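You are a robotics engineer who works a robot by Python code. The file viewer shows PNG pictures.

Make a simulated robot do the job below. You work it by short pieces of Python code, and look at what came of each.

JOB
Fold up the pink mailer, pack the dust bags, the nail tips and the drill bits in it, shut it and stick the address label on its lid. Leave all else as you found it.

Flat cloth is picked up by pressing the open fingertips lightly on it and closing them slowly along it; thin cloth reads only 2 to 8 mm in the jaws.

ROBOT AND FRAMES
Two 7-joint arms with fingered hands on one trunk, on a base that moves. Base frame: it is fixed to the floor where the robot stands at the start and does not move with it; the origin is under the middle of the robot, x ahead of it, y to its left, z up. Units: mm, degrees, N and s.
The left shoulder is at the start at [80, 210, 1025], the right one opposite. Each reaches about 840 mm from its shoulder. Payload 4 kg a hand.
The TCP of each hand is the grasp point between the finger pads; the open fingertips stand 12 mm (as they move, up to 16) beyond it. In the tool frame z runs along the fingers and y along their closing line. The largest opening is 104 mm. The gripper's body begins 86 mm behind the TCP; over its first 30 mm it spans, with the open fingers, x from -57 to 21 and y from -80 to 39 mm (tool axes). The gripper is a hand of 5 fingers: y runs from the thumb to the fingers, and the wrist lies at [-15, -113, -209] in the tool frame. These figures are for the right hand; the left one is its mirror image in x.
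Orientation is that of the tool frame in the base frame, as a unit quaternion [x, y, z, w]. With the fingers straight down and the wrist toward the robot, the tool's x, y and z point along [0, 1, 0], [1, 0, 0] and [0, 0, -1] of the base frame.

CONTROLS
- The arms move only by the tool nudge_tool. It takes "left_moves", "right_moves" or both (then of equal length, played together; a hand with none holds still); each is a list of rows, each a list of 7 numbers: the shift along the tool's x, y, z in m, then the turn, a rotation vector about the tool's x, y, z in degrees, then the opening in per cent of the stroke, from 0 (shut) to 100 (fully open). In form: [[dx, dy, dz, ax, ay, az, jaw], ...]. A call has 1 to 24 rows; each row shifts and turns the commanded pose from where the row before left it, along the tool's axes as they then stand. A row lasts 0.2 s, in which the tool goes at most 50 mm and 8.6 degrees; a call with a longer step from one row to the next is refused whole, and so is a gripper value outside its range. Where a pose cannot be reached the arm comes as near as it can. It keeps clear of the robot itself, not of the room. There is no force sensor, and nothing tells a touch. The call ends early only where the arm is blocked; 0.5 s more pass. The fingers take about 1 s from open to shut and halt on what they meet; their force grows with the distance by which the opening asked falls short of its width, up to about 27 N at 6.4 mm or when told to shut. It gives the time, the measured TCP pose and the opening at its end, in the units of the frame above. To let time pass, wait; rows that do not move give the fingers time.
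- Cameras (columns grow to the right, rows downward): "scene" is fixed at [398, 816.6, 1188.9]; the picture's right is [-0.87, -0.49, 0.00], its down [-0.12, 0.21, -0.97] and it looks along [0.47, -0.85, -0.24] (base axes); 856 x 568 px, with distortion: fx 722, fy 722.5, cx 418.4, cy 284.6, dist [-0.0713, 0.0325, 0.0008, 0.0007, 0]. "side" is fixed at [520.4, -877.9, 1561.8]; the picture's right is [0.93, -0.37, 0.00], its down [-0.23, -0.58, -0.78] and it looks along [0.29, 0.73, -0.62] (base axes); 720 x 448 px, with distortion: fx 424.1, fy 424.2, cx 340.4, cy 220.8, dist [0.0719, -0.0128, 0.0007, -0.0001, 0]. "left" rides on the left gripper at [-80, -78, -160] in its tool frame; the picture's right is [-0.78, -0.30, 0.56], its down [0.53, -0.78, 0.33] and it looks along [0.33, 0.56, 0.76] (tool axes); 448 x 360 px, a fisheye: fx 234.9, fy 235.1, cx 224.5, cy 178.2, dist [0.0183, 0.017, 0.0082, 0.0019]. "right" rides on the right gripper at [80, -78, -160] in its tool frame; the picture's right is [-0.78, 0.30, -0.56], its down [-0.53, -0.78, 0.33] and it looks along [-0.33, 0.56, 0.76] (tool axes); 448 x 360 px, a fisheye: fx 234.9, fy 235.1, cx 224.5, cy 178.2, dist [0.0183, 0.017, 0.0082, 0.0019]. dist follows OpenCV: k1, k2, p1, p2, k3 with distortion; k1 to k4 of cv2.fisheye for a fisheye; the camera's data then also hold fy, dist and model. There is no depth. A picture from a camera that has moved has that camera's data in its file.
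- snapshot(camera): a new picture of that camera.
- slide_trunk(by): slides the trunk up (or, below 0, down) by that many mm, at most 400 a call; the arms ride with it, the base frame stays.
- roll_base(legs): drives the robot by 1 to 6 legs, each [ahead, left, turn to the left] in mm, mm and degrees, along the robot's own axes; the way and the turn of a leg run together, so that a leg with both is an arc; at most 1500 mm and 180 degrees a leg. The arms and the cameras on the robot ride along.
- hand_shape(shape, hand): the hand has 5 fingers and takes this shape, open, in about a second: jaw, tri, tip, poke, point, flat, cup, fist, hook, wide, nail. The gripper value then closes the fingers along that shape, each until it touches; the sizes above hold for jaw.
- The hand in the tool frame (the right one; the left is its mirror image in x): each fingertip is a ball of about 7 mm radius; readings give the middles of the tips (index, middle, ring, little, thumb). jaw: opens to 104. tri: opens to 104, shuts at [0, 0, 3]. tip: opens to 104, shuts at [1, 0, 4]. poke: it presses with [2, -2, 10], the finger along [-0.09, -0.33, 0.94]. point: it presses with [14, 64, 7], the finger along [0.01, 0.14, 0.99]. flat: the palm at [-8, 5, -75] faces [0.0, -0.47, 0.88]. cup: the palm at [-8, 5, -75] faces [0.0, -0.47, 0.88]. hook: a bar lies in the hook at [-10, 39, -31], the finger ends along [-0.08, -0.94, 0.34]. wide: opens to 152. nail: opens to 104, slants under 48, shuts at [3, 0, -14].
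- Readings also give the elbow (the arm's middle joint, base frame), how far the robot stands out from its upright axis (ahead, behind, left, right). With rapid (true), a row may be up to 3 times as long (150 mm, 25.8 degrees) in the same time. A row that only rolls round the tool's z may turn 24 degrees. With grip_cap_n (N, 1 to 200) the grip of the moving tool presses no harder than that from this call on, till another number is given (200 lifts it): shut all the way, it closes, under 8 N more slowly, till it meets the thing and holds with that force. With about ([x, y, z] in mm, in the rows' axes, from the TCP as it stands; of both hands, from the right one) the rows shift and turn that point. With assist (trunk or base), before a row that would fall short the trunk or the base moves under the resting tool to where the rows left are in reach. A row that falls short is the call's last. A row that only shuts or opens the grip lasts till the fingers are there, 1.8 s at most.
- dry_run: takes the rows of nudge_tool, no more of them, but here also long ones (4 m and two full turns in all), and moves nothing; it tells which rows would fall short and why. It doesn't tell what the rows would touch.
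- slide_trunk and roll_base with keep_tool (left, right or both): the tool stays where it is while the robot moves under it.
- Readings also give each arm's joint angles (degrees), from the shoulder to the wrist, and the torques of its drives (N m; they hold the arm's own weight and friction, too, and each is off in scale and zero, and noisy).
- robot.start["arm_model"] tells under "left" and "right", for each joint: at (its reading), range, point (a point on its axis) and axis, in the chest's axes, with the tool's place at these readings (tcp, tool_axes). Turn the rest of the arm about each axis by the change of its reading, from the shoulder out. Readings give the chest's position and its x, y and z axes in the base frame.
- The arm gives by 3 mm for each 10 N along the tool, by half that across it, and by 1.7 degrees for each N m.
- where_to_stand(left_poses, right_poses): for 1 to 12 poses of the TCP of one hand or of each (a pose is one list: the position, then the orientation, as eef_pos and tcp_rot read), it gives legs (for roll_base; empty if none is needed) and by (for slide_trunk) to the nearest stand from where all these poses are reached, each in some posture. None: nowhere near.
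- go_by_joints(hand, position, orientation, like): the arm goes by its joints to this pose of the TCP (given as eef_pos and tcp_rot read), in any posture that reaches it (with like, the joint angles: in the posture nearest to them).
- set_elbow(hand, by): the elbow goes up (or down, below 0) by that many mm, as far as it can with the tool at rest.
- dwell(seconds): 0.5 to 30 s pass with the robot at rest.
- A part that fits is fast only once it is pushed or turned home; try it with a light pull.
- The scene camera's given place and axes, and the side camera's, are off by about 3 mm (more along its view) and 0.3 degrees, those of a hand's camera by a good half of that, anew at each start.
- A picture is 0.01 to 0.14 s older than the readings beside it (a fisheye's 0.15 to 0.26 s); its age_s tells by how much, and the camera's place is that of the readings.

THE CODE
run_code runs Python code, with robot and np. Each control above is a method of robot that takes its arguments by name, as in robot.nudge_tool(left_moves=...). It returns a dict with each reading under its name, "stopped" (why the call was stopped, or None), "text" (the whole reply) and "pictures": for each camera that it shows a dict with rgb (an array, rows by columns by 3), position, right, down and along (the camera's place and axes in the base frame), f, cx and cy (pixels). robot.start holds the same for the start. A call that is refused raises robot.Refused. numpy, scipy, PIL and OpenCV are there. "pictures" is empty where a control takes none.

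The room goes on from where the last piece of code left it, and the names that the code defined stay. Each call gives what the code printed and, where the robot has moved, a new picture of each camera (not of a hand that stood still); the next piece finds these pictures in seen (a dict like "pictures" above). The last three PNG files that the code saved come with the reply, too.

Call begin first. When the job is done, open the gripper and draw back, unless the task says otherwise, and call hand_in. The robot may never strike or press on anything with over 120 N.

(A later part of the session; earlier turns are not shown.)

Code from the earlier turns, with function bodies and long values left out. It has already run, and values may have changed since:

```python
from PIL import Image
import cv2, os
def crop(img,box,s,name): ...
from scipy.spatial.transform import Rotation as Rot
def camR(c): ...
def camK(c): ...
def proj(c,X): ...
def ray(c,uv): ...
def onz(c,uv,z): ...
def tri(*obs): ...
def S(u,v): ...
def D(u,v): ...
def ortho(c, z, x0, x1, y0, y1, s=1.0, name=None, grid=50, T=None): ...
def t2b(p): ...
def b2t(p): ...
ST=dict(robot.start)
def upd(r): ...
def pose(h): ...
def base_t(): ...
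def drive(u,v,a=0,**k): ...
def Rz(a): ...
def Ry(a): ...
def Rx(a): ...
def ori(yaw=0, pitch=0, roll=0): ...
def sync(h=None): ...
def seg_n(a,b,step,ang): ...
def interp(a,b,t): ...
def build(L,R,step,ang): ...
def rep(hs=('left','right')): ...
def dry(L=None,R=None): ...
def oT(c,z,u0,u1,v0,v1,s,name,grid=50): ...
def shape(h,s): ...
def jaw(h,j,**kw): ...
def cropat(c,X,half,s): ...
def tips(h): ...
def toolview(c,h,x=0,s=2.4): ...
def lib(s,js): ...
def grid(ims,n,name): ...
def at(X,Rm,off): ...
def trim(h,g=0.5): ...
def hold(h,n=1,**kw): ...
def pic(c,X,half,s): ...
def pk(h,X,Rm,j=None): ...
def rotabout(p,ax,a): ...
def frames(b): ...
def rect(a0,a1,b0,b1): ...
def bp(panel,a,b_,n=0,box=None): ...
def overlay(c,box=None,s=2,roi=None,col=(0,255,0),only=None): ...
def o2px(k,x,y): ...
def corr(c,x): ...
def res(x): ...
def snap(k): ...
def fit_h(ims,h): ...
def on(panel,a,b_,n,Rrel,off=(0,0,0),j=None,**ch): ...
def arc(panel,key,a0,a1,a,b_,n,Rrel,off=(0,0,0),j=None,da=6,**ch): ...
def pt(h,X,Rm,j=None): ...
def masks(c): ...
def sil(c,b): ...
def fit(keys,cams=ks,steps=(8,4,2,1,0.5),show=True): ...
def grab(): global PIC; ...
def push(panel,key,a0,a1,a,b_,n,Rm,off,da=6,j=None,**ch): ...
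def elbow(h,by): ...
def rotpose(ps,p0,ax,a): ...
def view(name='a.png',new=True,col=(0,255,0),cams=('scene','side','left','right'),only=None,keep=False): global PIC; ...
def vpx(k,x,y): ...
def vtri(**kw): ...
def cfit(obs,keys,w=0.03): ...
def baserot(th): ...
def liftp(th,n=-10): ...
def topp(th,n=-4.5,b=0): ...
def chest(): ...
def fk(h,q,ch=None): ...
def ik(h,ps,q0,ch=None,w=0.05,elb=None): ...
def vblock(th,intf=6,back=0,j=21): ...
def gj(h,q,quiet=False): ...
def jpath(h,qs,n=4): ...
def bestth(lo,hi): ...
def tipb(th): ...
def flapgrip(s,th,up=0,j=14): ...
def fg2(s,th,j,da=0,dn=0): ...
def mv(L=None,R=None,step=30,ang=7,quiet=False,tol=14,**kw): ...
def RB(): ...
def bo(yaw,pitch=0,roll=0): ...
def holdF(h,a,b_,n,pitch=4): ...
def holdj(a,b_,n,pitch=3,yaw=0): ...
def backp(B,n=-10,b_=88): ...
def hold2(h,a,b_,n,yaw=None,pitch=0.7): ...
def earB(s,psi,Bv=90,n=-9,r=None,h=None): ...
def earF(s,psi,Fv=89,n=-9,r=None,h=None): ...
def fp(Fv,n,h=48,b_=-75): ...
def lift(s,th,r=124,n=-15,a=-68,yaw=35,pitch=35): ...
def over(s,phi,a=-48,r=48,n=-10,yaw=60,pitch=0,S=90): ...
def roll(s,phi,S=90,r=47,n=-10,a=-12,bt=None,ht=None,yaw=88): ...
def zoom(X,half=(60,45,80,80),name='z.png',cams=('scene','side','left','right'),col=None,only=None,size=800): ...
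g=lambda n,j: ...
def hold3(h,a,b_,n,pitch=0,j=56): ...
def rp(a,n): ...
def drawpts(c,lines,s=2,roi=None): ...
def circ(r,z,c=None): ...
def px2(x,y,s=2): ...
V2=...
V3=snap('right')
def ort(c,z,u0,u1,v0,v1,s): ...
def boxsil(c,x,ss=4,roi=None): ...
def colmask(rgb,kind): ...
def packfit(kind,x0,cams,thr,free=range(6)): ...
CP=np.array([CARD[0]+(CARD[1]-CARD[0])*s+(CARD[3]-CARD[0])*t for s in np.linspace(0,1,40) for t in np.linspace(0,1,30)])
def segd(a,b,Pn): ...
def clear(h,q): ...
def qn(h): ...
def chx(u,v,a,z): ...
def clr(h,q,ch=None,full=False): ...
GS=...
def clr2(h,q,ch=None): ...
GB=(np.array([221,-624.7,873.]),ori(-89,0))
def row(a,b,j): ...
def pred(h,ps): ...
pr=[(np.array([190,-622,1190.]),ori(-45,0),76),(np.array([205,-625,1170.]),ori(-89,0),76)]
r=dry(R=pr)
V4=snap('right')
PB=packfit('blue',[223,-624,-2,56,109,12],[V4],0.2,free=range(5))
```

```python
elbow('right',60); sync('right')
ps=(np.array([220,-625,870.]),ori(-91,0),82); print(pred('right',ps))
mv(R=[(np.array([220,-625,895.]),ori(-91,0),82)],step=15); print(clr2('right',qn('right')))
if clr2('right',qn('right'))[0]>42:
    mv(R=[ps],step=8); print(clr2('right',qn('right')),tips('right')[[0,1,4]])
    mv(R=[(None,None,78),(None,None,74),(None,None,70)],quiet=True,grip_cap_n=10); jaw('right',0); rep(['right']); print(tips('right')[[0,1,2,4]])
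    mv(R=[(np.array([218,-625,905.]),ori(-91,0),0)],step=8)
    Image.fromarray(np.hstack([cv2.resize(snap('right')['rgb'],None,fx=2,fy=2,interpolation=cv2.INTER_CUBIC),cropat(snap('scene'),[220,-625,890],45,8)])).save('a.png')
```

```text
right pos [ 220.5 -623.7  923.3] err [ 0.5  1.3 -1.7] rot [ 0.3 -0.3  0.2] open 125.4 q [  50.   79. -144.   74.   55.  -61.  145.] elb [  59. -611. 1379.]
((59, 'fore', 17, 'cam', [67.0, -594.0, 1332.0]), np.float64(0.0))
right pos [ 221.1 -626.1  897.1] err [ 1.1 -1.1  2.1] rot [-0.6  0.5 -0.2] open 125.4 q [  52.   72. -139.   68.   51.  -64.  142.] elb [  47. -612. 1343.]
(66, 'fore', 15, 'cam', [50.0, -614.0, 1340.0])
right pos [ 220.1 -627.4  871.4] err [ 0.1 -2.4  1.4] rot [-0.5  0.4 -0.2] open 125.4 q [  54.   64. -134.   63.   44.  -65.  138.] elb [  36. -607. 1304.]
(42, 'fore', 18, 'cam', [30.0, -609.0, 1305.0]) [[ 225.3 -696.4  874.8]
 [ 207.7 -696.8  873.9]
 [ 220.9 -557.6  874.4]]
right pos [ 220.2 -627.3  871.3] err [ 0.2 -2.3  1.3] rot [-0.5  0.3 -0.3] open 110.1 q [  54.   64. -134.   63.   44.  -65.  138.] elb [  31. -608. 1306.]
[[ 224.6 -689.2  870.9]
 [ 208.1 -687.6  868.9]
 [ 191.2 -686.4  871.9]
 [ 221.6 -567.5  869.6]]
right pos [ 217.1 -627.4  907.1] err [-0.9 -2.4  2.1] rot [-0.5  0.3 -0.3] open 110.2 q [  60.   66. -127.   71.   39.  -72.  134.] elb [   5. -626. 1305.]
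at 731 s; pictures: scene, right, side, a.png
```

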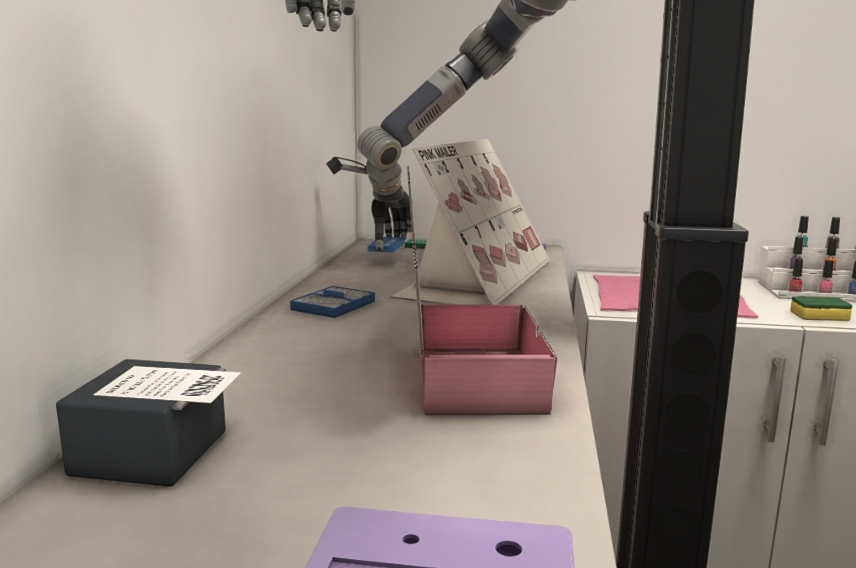

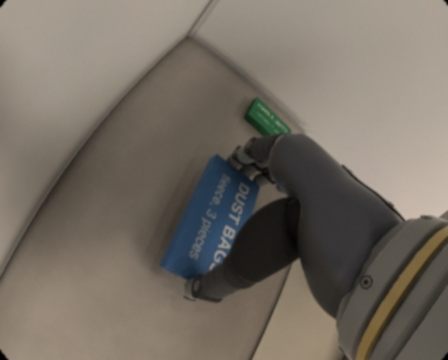

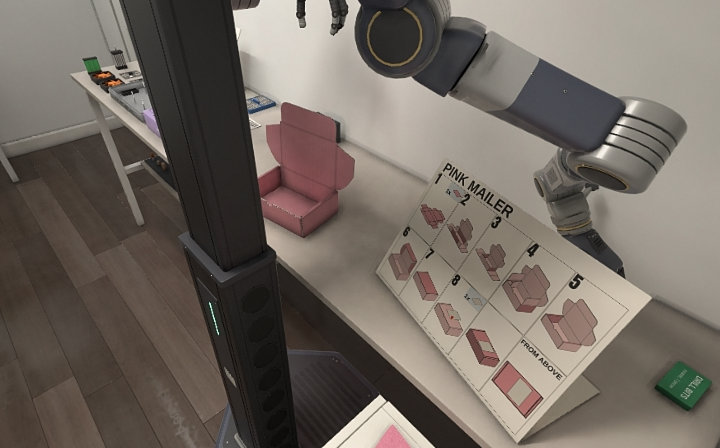

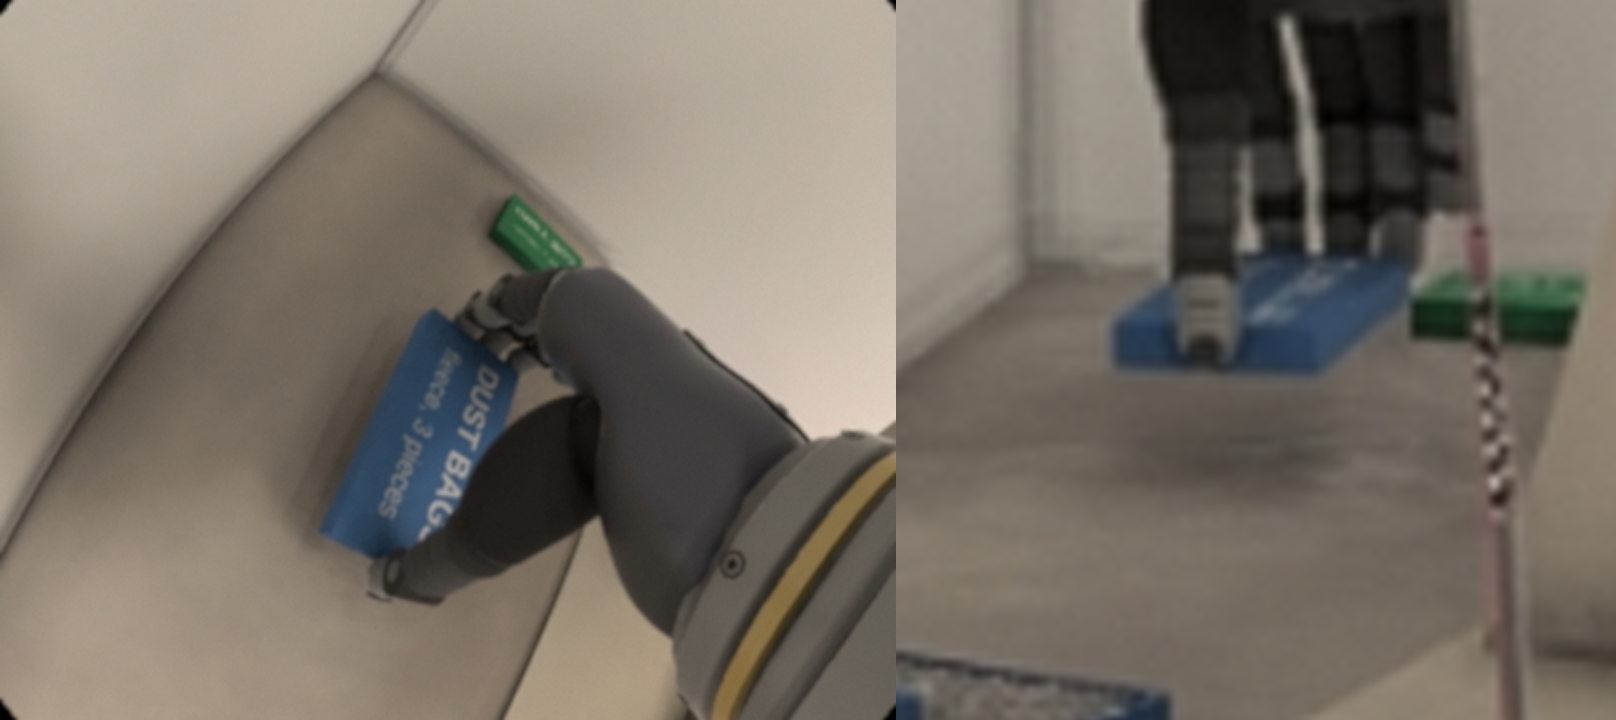

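```python
for z in (960,1030,1110,1190):
    mv(R=[(np.array([212,-625,float(z)]),ori(-91,0),0)],step=25,quiet=True); c=clr2('right',qn('right')); print(z,c,ST['right_opening'])
    if c[0]<45: elbow('right',70)
mv(L=[(np.array([-20,330,1290.]),ori(-50,-5),60)],step=25)
def inbox(a,b_,n,j=0,yaw=90): return (bp('base',a,b_,n),bo(yaw,0),j)
pr=[(np.array([150,-520,1200.]),ori(-45,0),0),(np.array([90,-330,1200.]),ori(10,0),0),(np.array([-30,-130,1180.]),ori(65,0),0),inbox(-15,0,230),inbox(4,2,110),inbox(4,2,10)]
r=dry(R=pr)
if 'every row' in r['text']:
    for ps in pr[:5]: mv(R=[ps],step=25); print(clr2('right',qn('right')))
    view()
```

```text
960 (75, 'fore', 25, 'cam', [-12.0, -646.0, 1337.0]) 110.2
1030 (99, 'wrist', 25, 'cam', [-20.0, -660.0, 1380.0]) 109.8
1110 (128, 'hand', 27, 'cam', [-36.0, -666.0, 1427.0]) 109.8
1190 (151, 'thumb', 27, 'cam', [-49.0, -665.0, 1473.0]) 109.8
['left hand out of reach, approached as far as the arm can: row 7 (row 7: joint 1, 6 at its end (1 is at the shoulder); short by 5.0 mm and 0.0 degrees)']
left pos [  44.3  226.3 1289.3] err [  64.3 -103.7   -0.7] rot [-0.2  0.2 -4.5] open 61.9 q [ 107.   68.  -50.  111.  111. -114.  -45.] elb [-213.  299. 1297.]
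Traceback (most recent call last):
  File "code119", line 4, in <module>
    mv(L=[(np.array([-20,330,1290.]),ori(-50,-5),60)],step=25)
    ~~^^^^^^^^^^^^^^^^^^^^^^^^^^^^^^^^^^^^^^^^^^^^^^^^^^^^^^^^
  File "code60", line 13, in mv
    raise RuntimeError('stopped or short')
RuntimeError: stopped or short
at 738 s; pictures: scene, right, left, side
```

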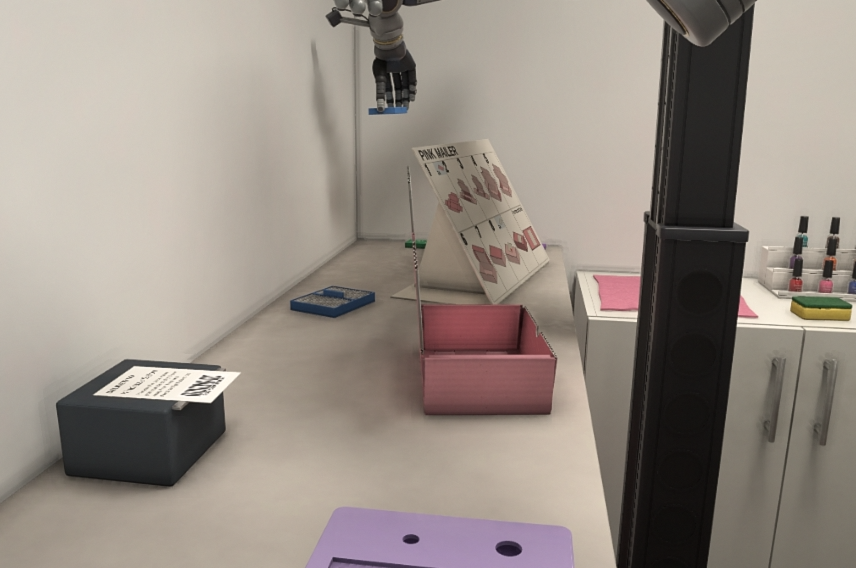

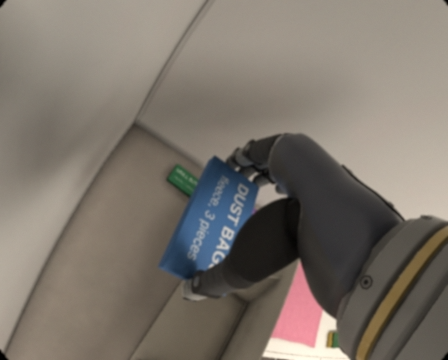

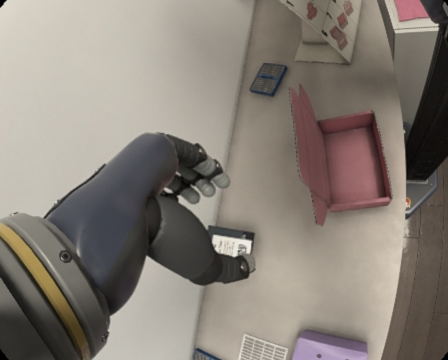

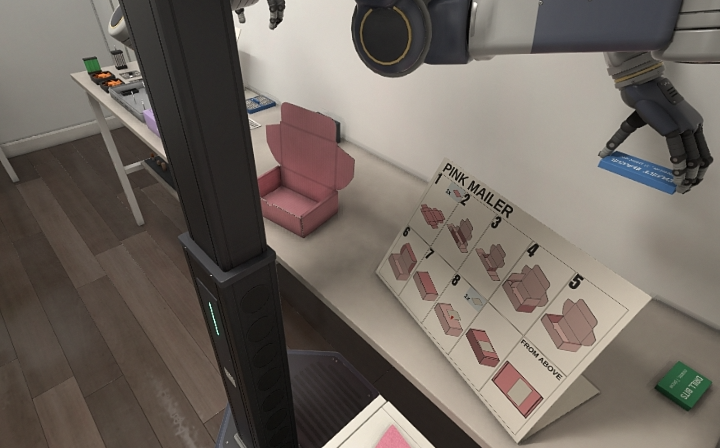

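```python
def inbox(a,b_,n,j=0,yaw=90): return (bp('base',a,b_,n),bo(yaw,0),j)
pr=[(np.array([170,-540,1200.]),ori(-45,0),0),(np.array([140,-330,1200.]),ori(10,0),0),(np.array([10,-110,1180.]),ori(65,0),0),inbox(-15,0,230),inbox(4,2,110),inbox(4,2,10)]
r=dry(R=pr)
if 'every row' in r['text']:
    for ps in pr[:5]: mv(R=[ps],step=25); print(clr2('right',qn('right')))
    view()
```

```text
right hand would fall short: row 3, 4, 5, 6 (row 3: the arm would meet the robot's body; short by 218.0 mm and 46.0 degrees; another posture of the arm reaches the last pose; with assist the robot looks for a place from which the rows are in reach)
right fingertips at the last pose, as now bent (base frame): [[708.0, 96.0, 869.0], [723.0, 103.0, 867.0], [737.0, 111.0, 871.0], [754.0, 114.0, 889.0], [772.0, -6.0, 871.0]]
at 738 s; pictures: scene, side
```

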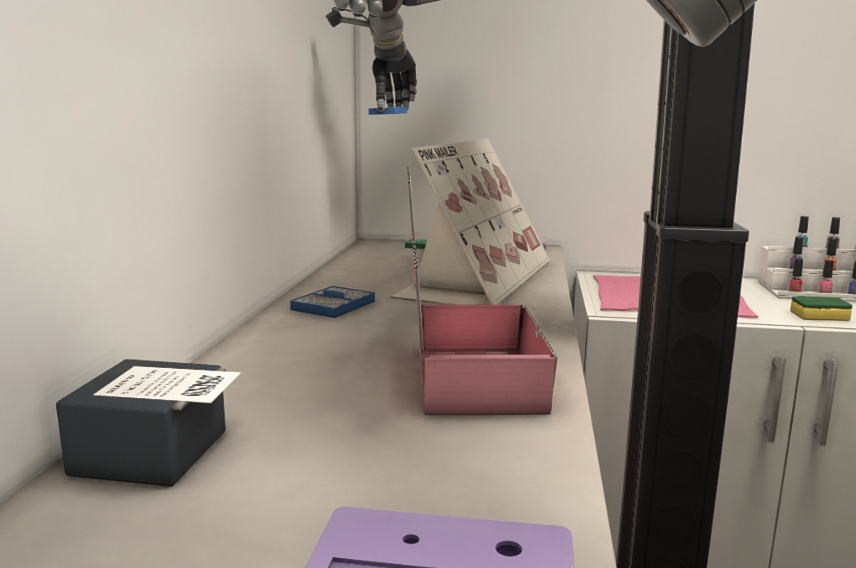

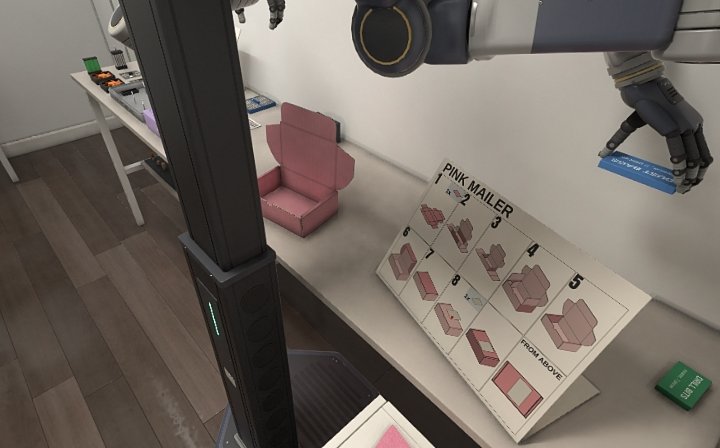

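```python
pr=[(np.array([190,-560,1205.]),ori(-45,0),0),(np.array([200,-450,1210.]),ori(5,0),0)]
r=dry(R=pr)
if 'every row' in r['text']:
    mv(R=pr,step=25)
    r=drive(-490,80); print(r.get('stopped')); sync(); rep()
    pr=[(np.array([-70,-90,1150.]),ori(55,0),0),inbox(-15,0,200),inbox(4,2,110),inbox(4,2,10)]
    r=dry(R=pr)
    if 'every row' in r['text']:
        mv(R=pr[:3],step=25); print(clr2('right',qn('right'))); view()
```

```text
every row is in reach
right fingertips at the last pose, as now bent (base frame): [[1180.0, -306.0, 1208.0], [1186.0, -322.0, 1206.0], [1193.0, -336.0, 1210.0], [1194.0, -353.0, 1228.0], [1073.0, -361.0, 1209.0]]
right pos [ 200.6 -447.6 1210.7] err [0.6 2.4 0.7] rot [-0.3 -0.  -0.3] open 99.7 q [ 88. 100. -95. 128.  69. -51.  46.] elb [-126. -674. 1476.]
base [-487.7   80.9    0.2]
None
left pos [-247.7  472.7 1289.2] err [0. 0. 0.] rot [0. 0. 0.] open 61.9 q [ 106.   68.  -49.  111.  110. -115.  -44.] elb [-506.  549. 1296.]
right pos [ -88.2 -198.2 1208.9] err [0. 0. 0.] rot [0. 0. 0.] open 98.2 q [ 88. 101. -95. 128.  69. -51.  46.] elb [-420. -425. 1476.]
every row is in reach
right fingertips at the last pose, as now bent (base frame): [[707.0, 96.0, 874.0], [722.0, 103.0, 872.0], [736.0, 111.0, 875.0], [752.0, 115.0, 894.0], [772.0, -5.0, 875.0]]
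right pos [-30.2  44.8 974.3] err [-0.   1.2  0.6] rot [-0.1 -0.1 -0.3] open 103.1 q [  30.   62. -102.   67.  106.  -53.  -75.] elb [-186. -274. 1285.]
(220, 'fore', 289, 'wrist', [-188.0, -275.0, 1285.0])
at 750 s; pictures: scene, right, left, side, a.png
```

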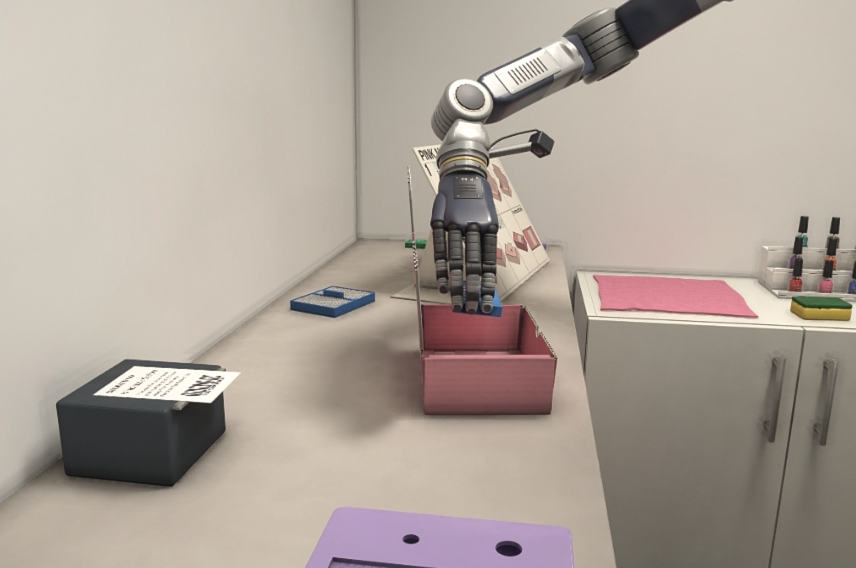

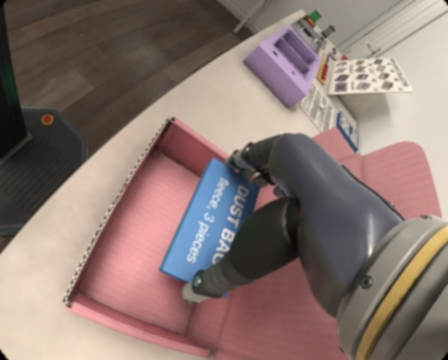

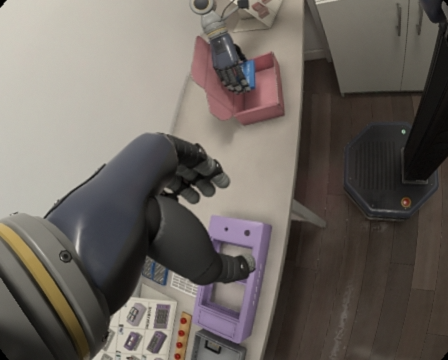

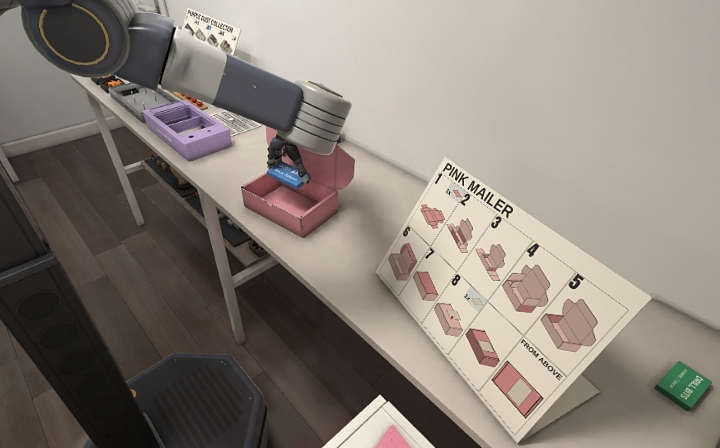

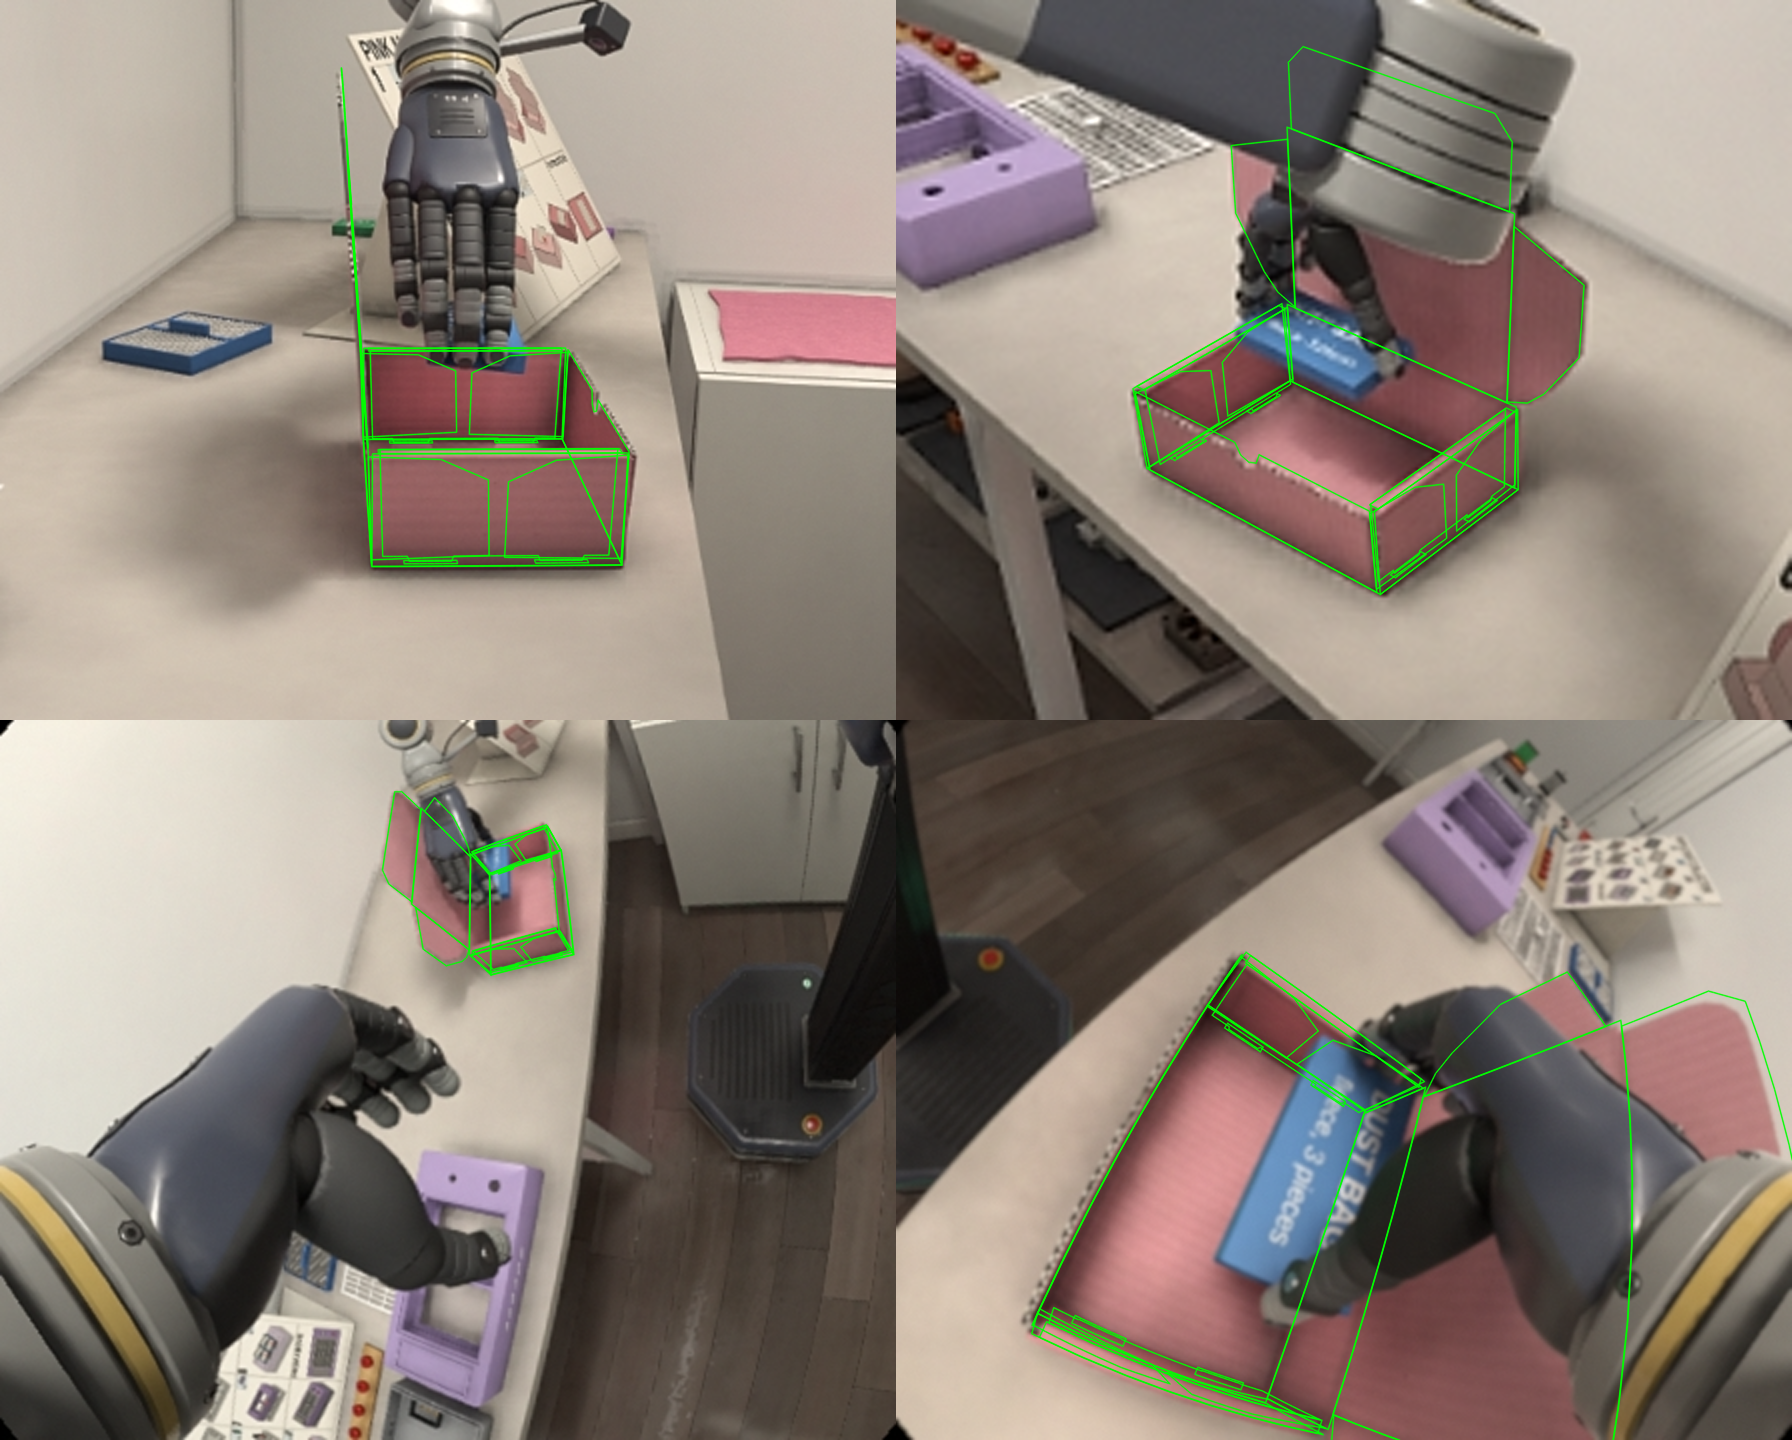

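```python
print(ST['right_fingertips'])
mv(R=[inbox(5,2,40)],step=20); mv(R=[inbox(5,2,11)],step=6)
mv(R=[inbox(5,2,11,j) for j in (72,76,81)],quiet=True)
mv(R=[inbox(3,2,50,81),inbox(-5,0,200,81)],step=20)
view(col=None)
```

```text
[[6.1, 58.9, 2.8], [-11.1, 57.8, 5.0], [-27.6, 57.8, 0.1], [-43.4, 49.3, -17.0], [-0.5, -61.0, 0.4]]
right pos [-28.2  46.2 906.1] err [1.  2.4 2.4] rot [-0.  -0.1 -0.2] open 103.0 q [  24.   54. -100.   53.  107.  -51.  -85.] elb [-195. -247. 1250.]
right pos [-27.1  45.4 878.1] err [2.2 1.5 3.4] rot [ 0.1 -0.1 -0.3] open 102.5 q [ 21.  51. -99.  46. 109. -50. -91.] elb [-199. -230. 1233.]
right pos [ -38.2   40.1 1066.7] err [ 0.6 -0.1  3. ] rot [-0.  -0.2 -0.3] open 117.9 q [  34.   72. -100.   80.  107.  -57.  -64.] elb [-184. -306. 1333.]
at 762 s; pictures: scene, right, side, a.png
```

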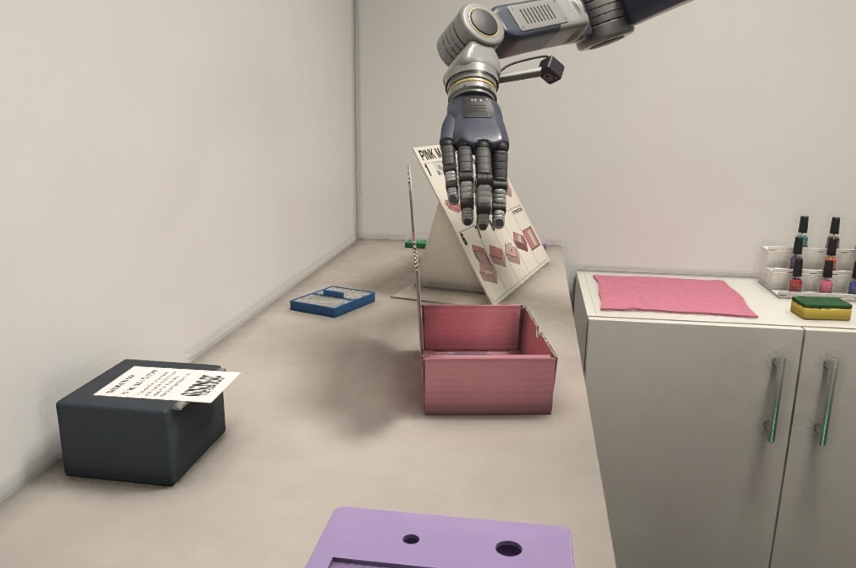

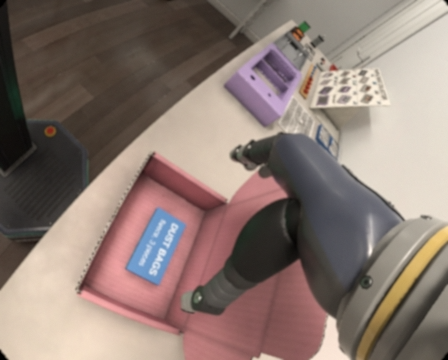

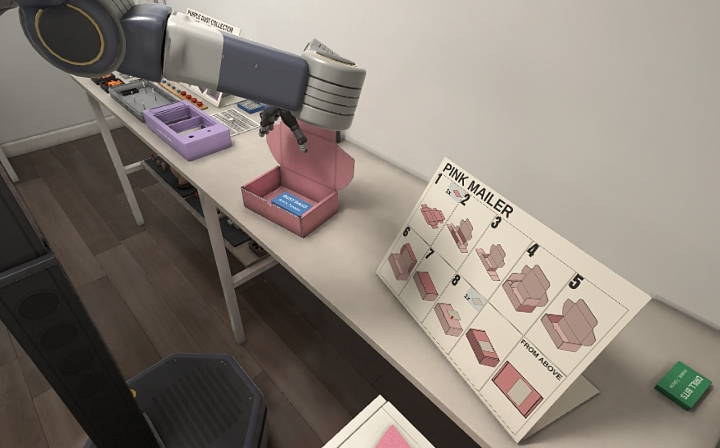

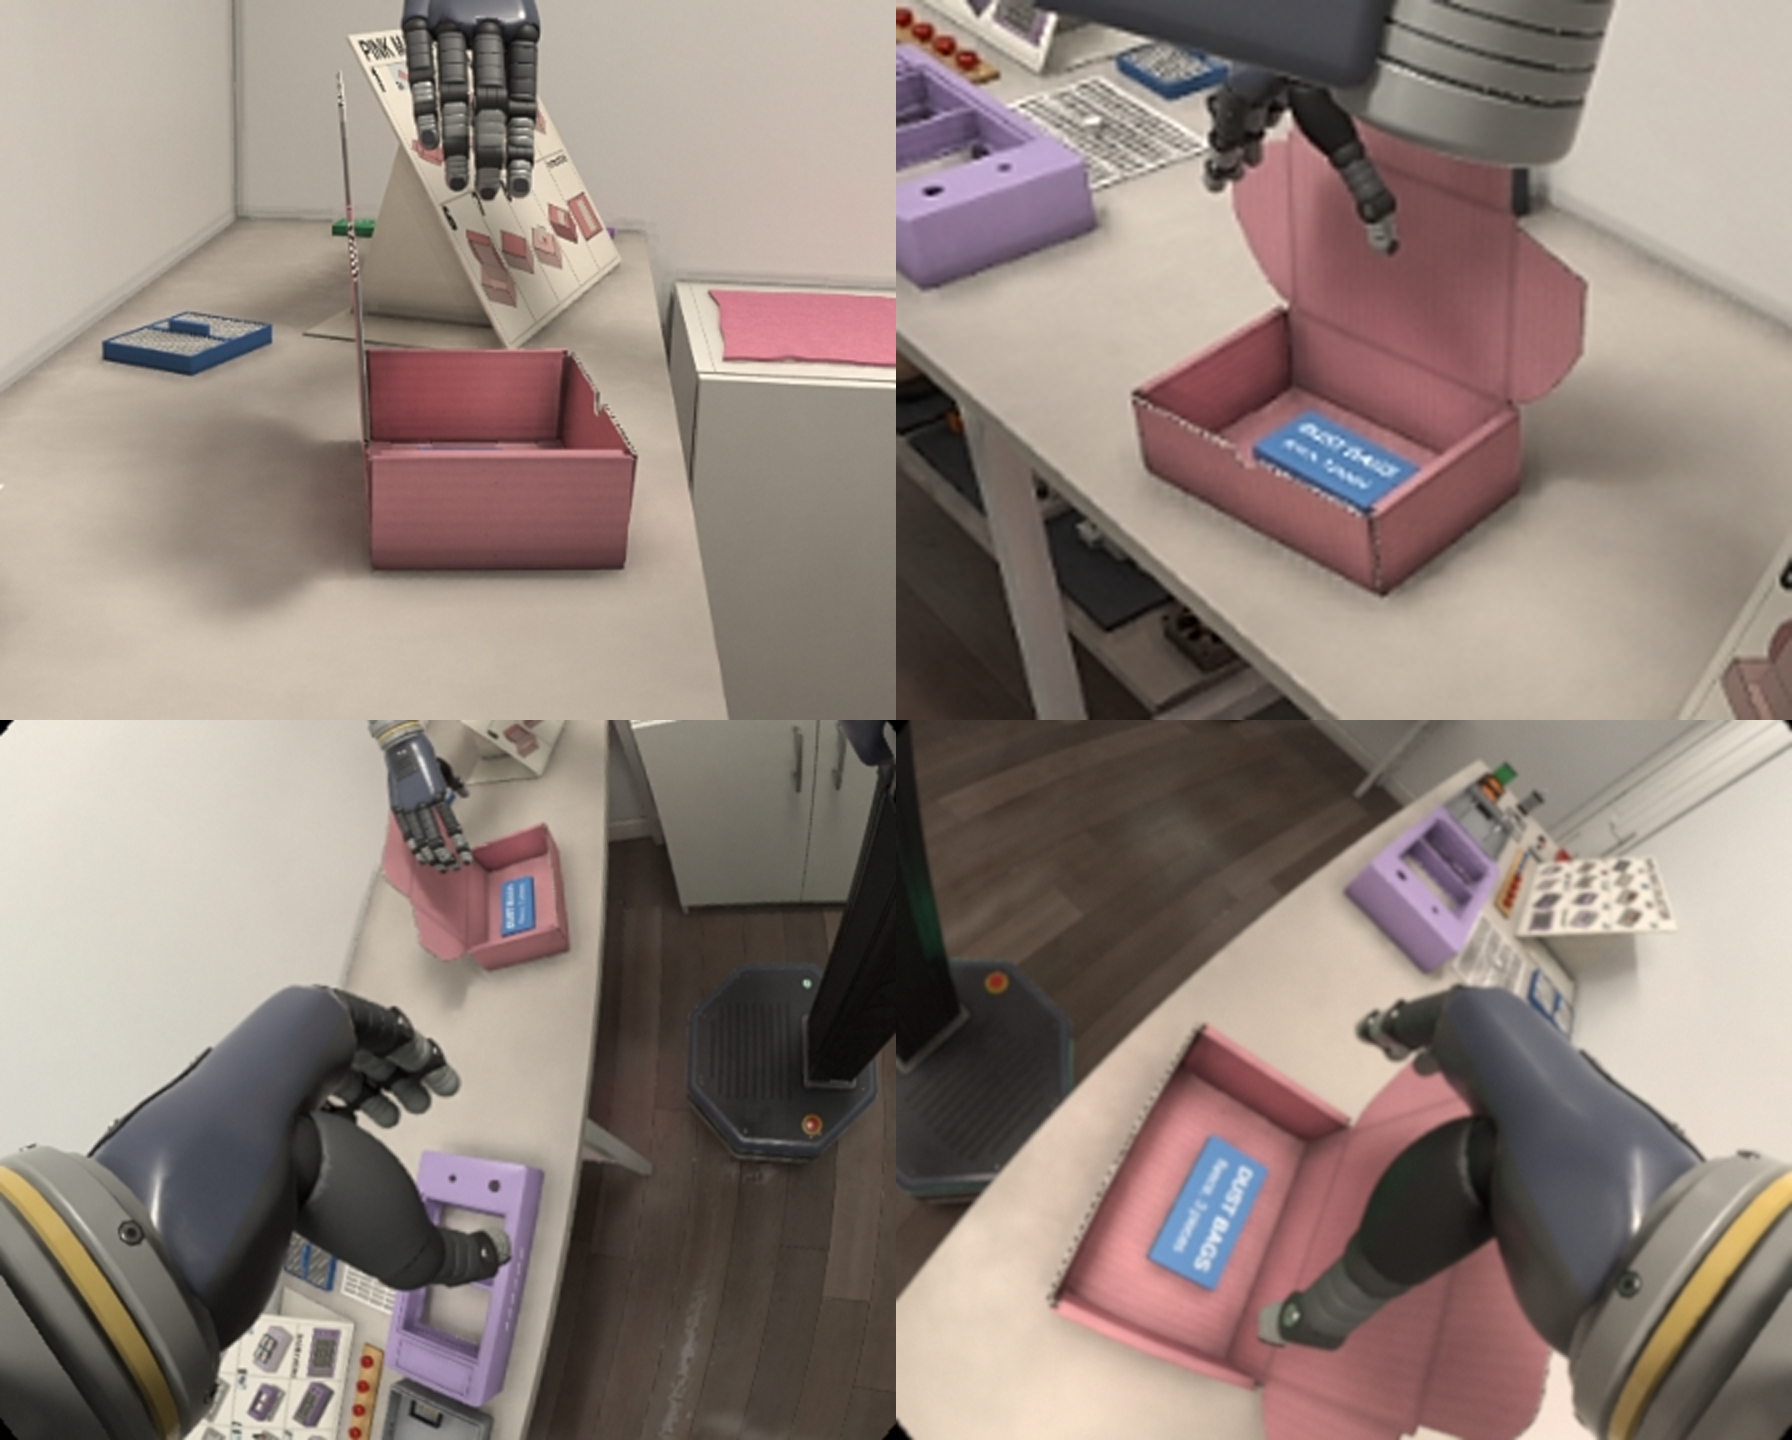

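```python
mv(R=[(np.array([-70,-90,1180.]),ori(55,0),76),(np.array([-130,-260,1220.]),ori(0,0),76)],step=30); sync('right')
GP=(np.array([-76,-827,872.]),ori(-4,0,-8))
for (u_,a_,z_) in ((-380,0,1424),(-380,0,1350),(-330,-20,1424),(-330,-20,1350),(-280,-25,1380),(-400,-20,1350)):
    ch=chx(u_,-172,a_,z_)
    for zz in (1150,1000,872):
        q,err=ik('right',(GP[0]*[1,1,0]+[0,0,zz],GP[1]),np.array([85,55,-85,70,70,-60,-40.]),ch=ch,w=0.02); print((u_,a_,z_),zz,q.round(),round(err,1),clr2('right',q,ch))
```

```text
right pos [-131.6 -258.9 1221.8] err [-1.6  1.1  1.8] rot [ 0.1 -0.2  0.1] open 114.9 q [107. 102. -92. 129.  80. -47.  30.] elb [-512. -405. 1480.]
(-380, 0, 1424) 1150 [107.  56. -55.  77.  67. -78. -46.] 0.0 (124, 'hand', 24, 'hand', [-383.0, -606.0, 1246.0])
(-380, 0, 1424) 1000 [107.  44. -62.  64.  65. -61. -61.] 0.0 (77, 'hand', 24, 'hand', [-372.0, -567.0, 1201.0])
(-380, 0, 1424) 872 [ 98.  43. -70.  37.  85. -42. -83.] 0.0 (69, 'cam', 24, 'hand', [-342.0, -576.0, 1201.0])
(-380, 0, 1350) 1150 [107.  66. -55.  79.  74. -82. -40.] 0.0 (124, 'hand', 24, 'hand', [-391.0, -633.0, 1219.0])
(-380, 0, 1350) 1000 [107.  48. -57.  72.  63. -71. -53.] 0.0 (77, 'hand', 24, 'hand', [-375.0, -580.0, 1140.0])
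(-380, 0, 1350) 872 [107.  46. -74.  55.  76. -49. -66.] 0.0 (69, 'cam', 24, 'hand', [-377.0, -578.0, 1139.0])
(-330, -20, 1424) 1150 [ 90.  66. -74.  80.  77. -66. -37.] 0.0 (124, 'hand', 24, 'hand', [-434.0, -644.0, 1296.0])
(-330, -20, 1424) 1000 [ 89.  52. -80.  66.  74. -51. -51.] 0.0 (77, 'hand', 24, 'hand', [-416.0, -611.0, 1236.0])
(-330, -20, 1424) 872 [ 77.  43. -73.  40.  84. -39. -76.] 0.0 (69, 'cam', 24, 'hand', [-364.0, -592.0, 1200.0])
(-330, -20, 1350) 1150 [ 89.  74. -68.  81.  82. -72. -33.] 0.0 (124, 'hand', 24, 'hand', [-432.0, -661.0, 1260.0])
(-330, -20, 1350) 1000 [ 90.  58. -78.  75.  74. -58. -43.] 0.0 (77, 'hand', 24, 'hand', [-429.0, -626.0, 1189.0])
(-330, -20, 1350) 872 [ 86.  48. -80.  57.  76. -45. -60.] 0.0 (69, 'cam', 24, 'hand', [-400.0, -602.0, 1145.0])
(-280, -25, 1380) 1150 [ 89.  70. -71.  83.  82. -71. -37.] 0.0 (124, 'hand', 24, 'hand', [-425.0, -642.0, 1271.0])
(-280, -25, 1380) 1000 [ 90.  55. -80.  74.  75. -57. -50.] 0.0 (77, 'hand', 24, 'hand', [-414.0, -607.0, 1205.0])
(-280, -25, 1380) 872 [ 84.  45. -79.  54.  79. -45. -69.] 0.0 (69, 'cam', 24, 'hand', [-377.0, -586.0, 1164.0])
(-400, -20, 1350) 1150 [ 77.  76. -69.  73.  80. -69. -28.] 0.0 (124, 'hand', 24, 'hand', [-448.0, -681.0, 1272.0])
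(-400, -20, 1350) 1000 [ 78.  61. -77.  67.  73. -55. -38.] 0.0 (77, 'hand', 24, 'hand', [-446.0, -651.0, 1200.0])
(-400, -20, 1350) 872 [ 71.  51. -77.  48.  77. -41. -54.] 0.0 (69, 'cam', 24, 'hand', [-417.0, -625.0, 1157.0])
at 765 s; pictures: scene, right, side
```

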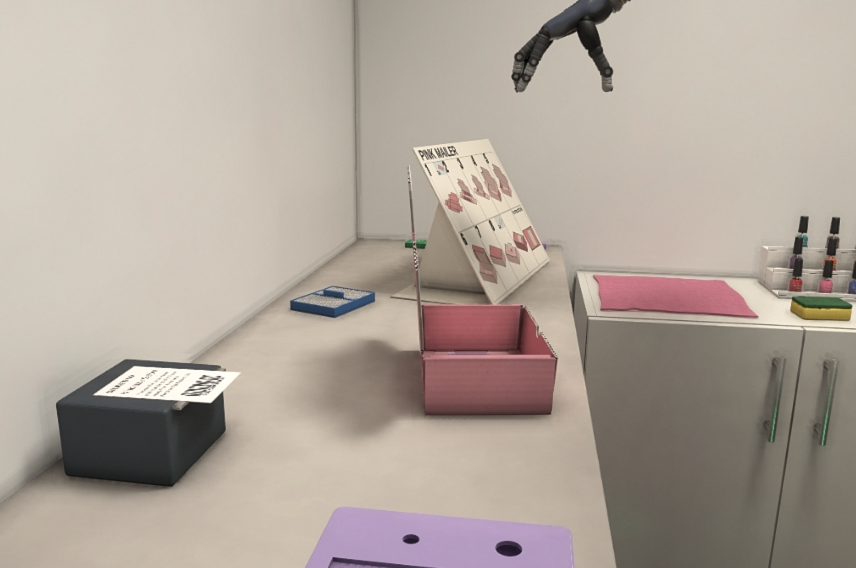

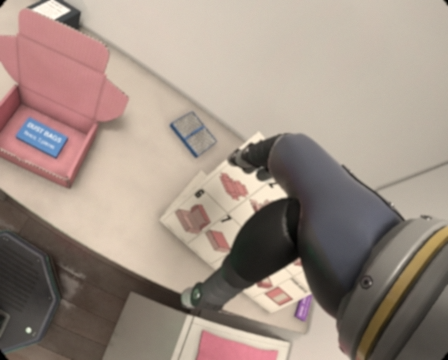

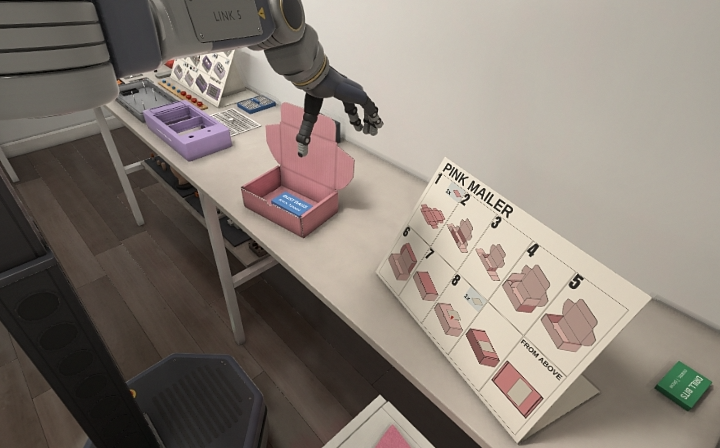

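```python
elbow('right',-130)
r=drive(-330,-165,-20); print(r.get('stopped')); sync(); rep()
pr=[(np.array([-100,-740,1200.]),ori(-10,0,-8),74),(np.array([-90,-805,1130.]),ori(-4,0,-8),74),(np.array([-80,-815,1020.]),ori(-4,0,-8),74),(np.array([-76,-820,940.]),ori(-4,0,-8),74)]
r=dry(R=pr+[(GP[0],GP[1],74)])
if 'every row' in r['text']:
    for ps in pr: mv(R=[ps],step=25); print(clr2('right',qn('right')))
    V5=snap('right'); print(packfit('purple',[-76,-838,-8,92,50,12],[V5],0.14,free=range(5)), packfit('purple',[-76,-838,-8,92,50,12],[V5,V2,V3],0.14))
    Image.fromarray(cv2.resize(V5['rgb'],None,fx=2,fy=2,interpolation=cv2.INTER_CUBIC)).save('a.png'); print(tips('right'))
```

```text
right pos [-131.4 -259.  1221.6] err [ 0.2 -0.1 -0.2] rot [ 0.1 -0.1  0.1] open 114.9 q [105.  79. -81. 129.  73. -70.  24.] elb [-506. -408. 1357.]
base [-332.2 -162.4  -19.7]
None
left pos [  31.5  123.1 1289.2] err [0. 0. 0.] rot [0. 0. 0.] open 61.9 q [ 106.   68.  -49.  111.  111. -115.  -44.] elb [-183.  283. 1296.]
right pos [-106.6 -606.7 1221.1] err [0. 0. 0.] rot [0. 0. 0.] open 114.9 q [105.  79. -81. 129.  73. -69.  24.] elb [-511. -619. 1358.]
every row is in reach
right fingertips at the last pose, as now bent (base frame): [[1056.0, -763.0, 871.0], [1063.0, -779.0, 875.0], [1067.0, -795.0, 880.0], [1068.0, -807.0, 902.0], [933.0, -805.0, 875.0]]
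right pos [-100.6 -739.1 1200.6] err [-0.6  0.9  0.6] rot [ 0.2 -0.2 -0. ] open 112.0 q [102.  78. -82. 104.  80. -62. -12.] elb [-495. -627. 1354.]
(149, 'hand', 114, 'hand', [-499.0, -626.0, 1353.0])
right pos [ -93.7 -803.7 1131.2] err [-3.7  1.3  1.2] rot [-0.2  0.3  0.2] open 112.0 q [ 96.  71. -85.  84.  84. -57. -35.] elb [-470. -634. 1321.]
(114, 'hand', 47, 'hand', [-471.0, -637.0, 1320.0])
right pos [ -82.1 -812.9 1020.4] err [-2.1  2.1  0.4] rot [-0.2  0.3  0.2] open 112.1 q [ 92.  60. -91.  72.  81. -47. -45.] elb [-441. -623. 1268.]
(72, 'hand', 40, 'hand', [-444.0, -623.0, 1270.0])
right pos [ -78.5 -818.5  941.5] err [-2.5  1.5  1.5] rot [-0.2  0.3  0.2] open 112.1 q [ 87.  53. -90.  58.  84. -40. -58.] elb [-413. -612. 1235.]
(66, 'hand', 34, 'hand', [-415.0, -611.0, 1236.0])
[ -80.2 -837.5   -8.5   94.4   51.9   12. ] [ -78.8 -839.1   -8.6   96.7   54.4    7.3]
[[ -18.9 -818.4  937.6]
 [ -15.2 -833.7  942. ]
 [ -16.  -849.9  947.6]
 [ -20.8 -861.3  968.3]
 [-140.7 -814.8  943.1]]
at 776 s; pictures: scene, right, left, side, a.png
```

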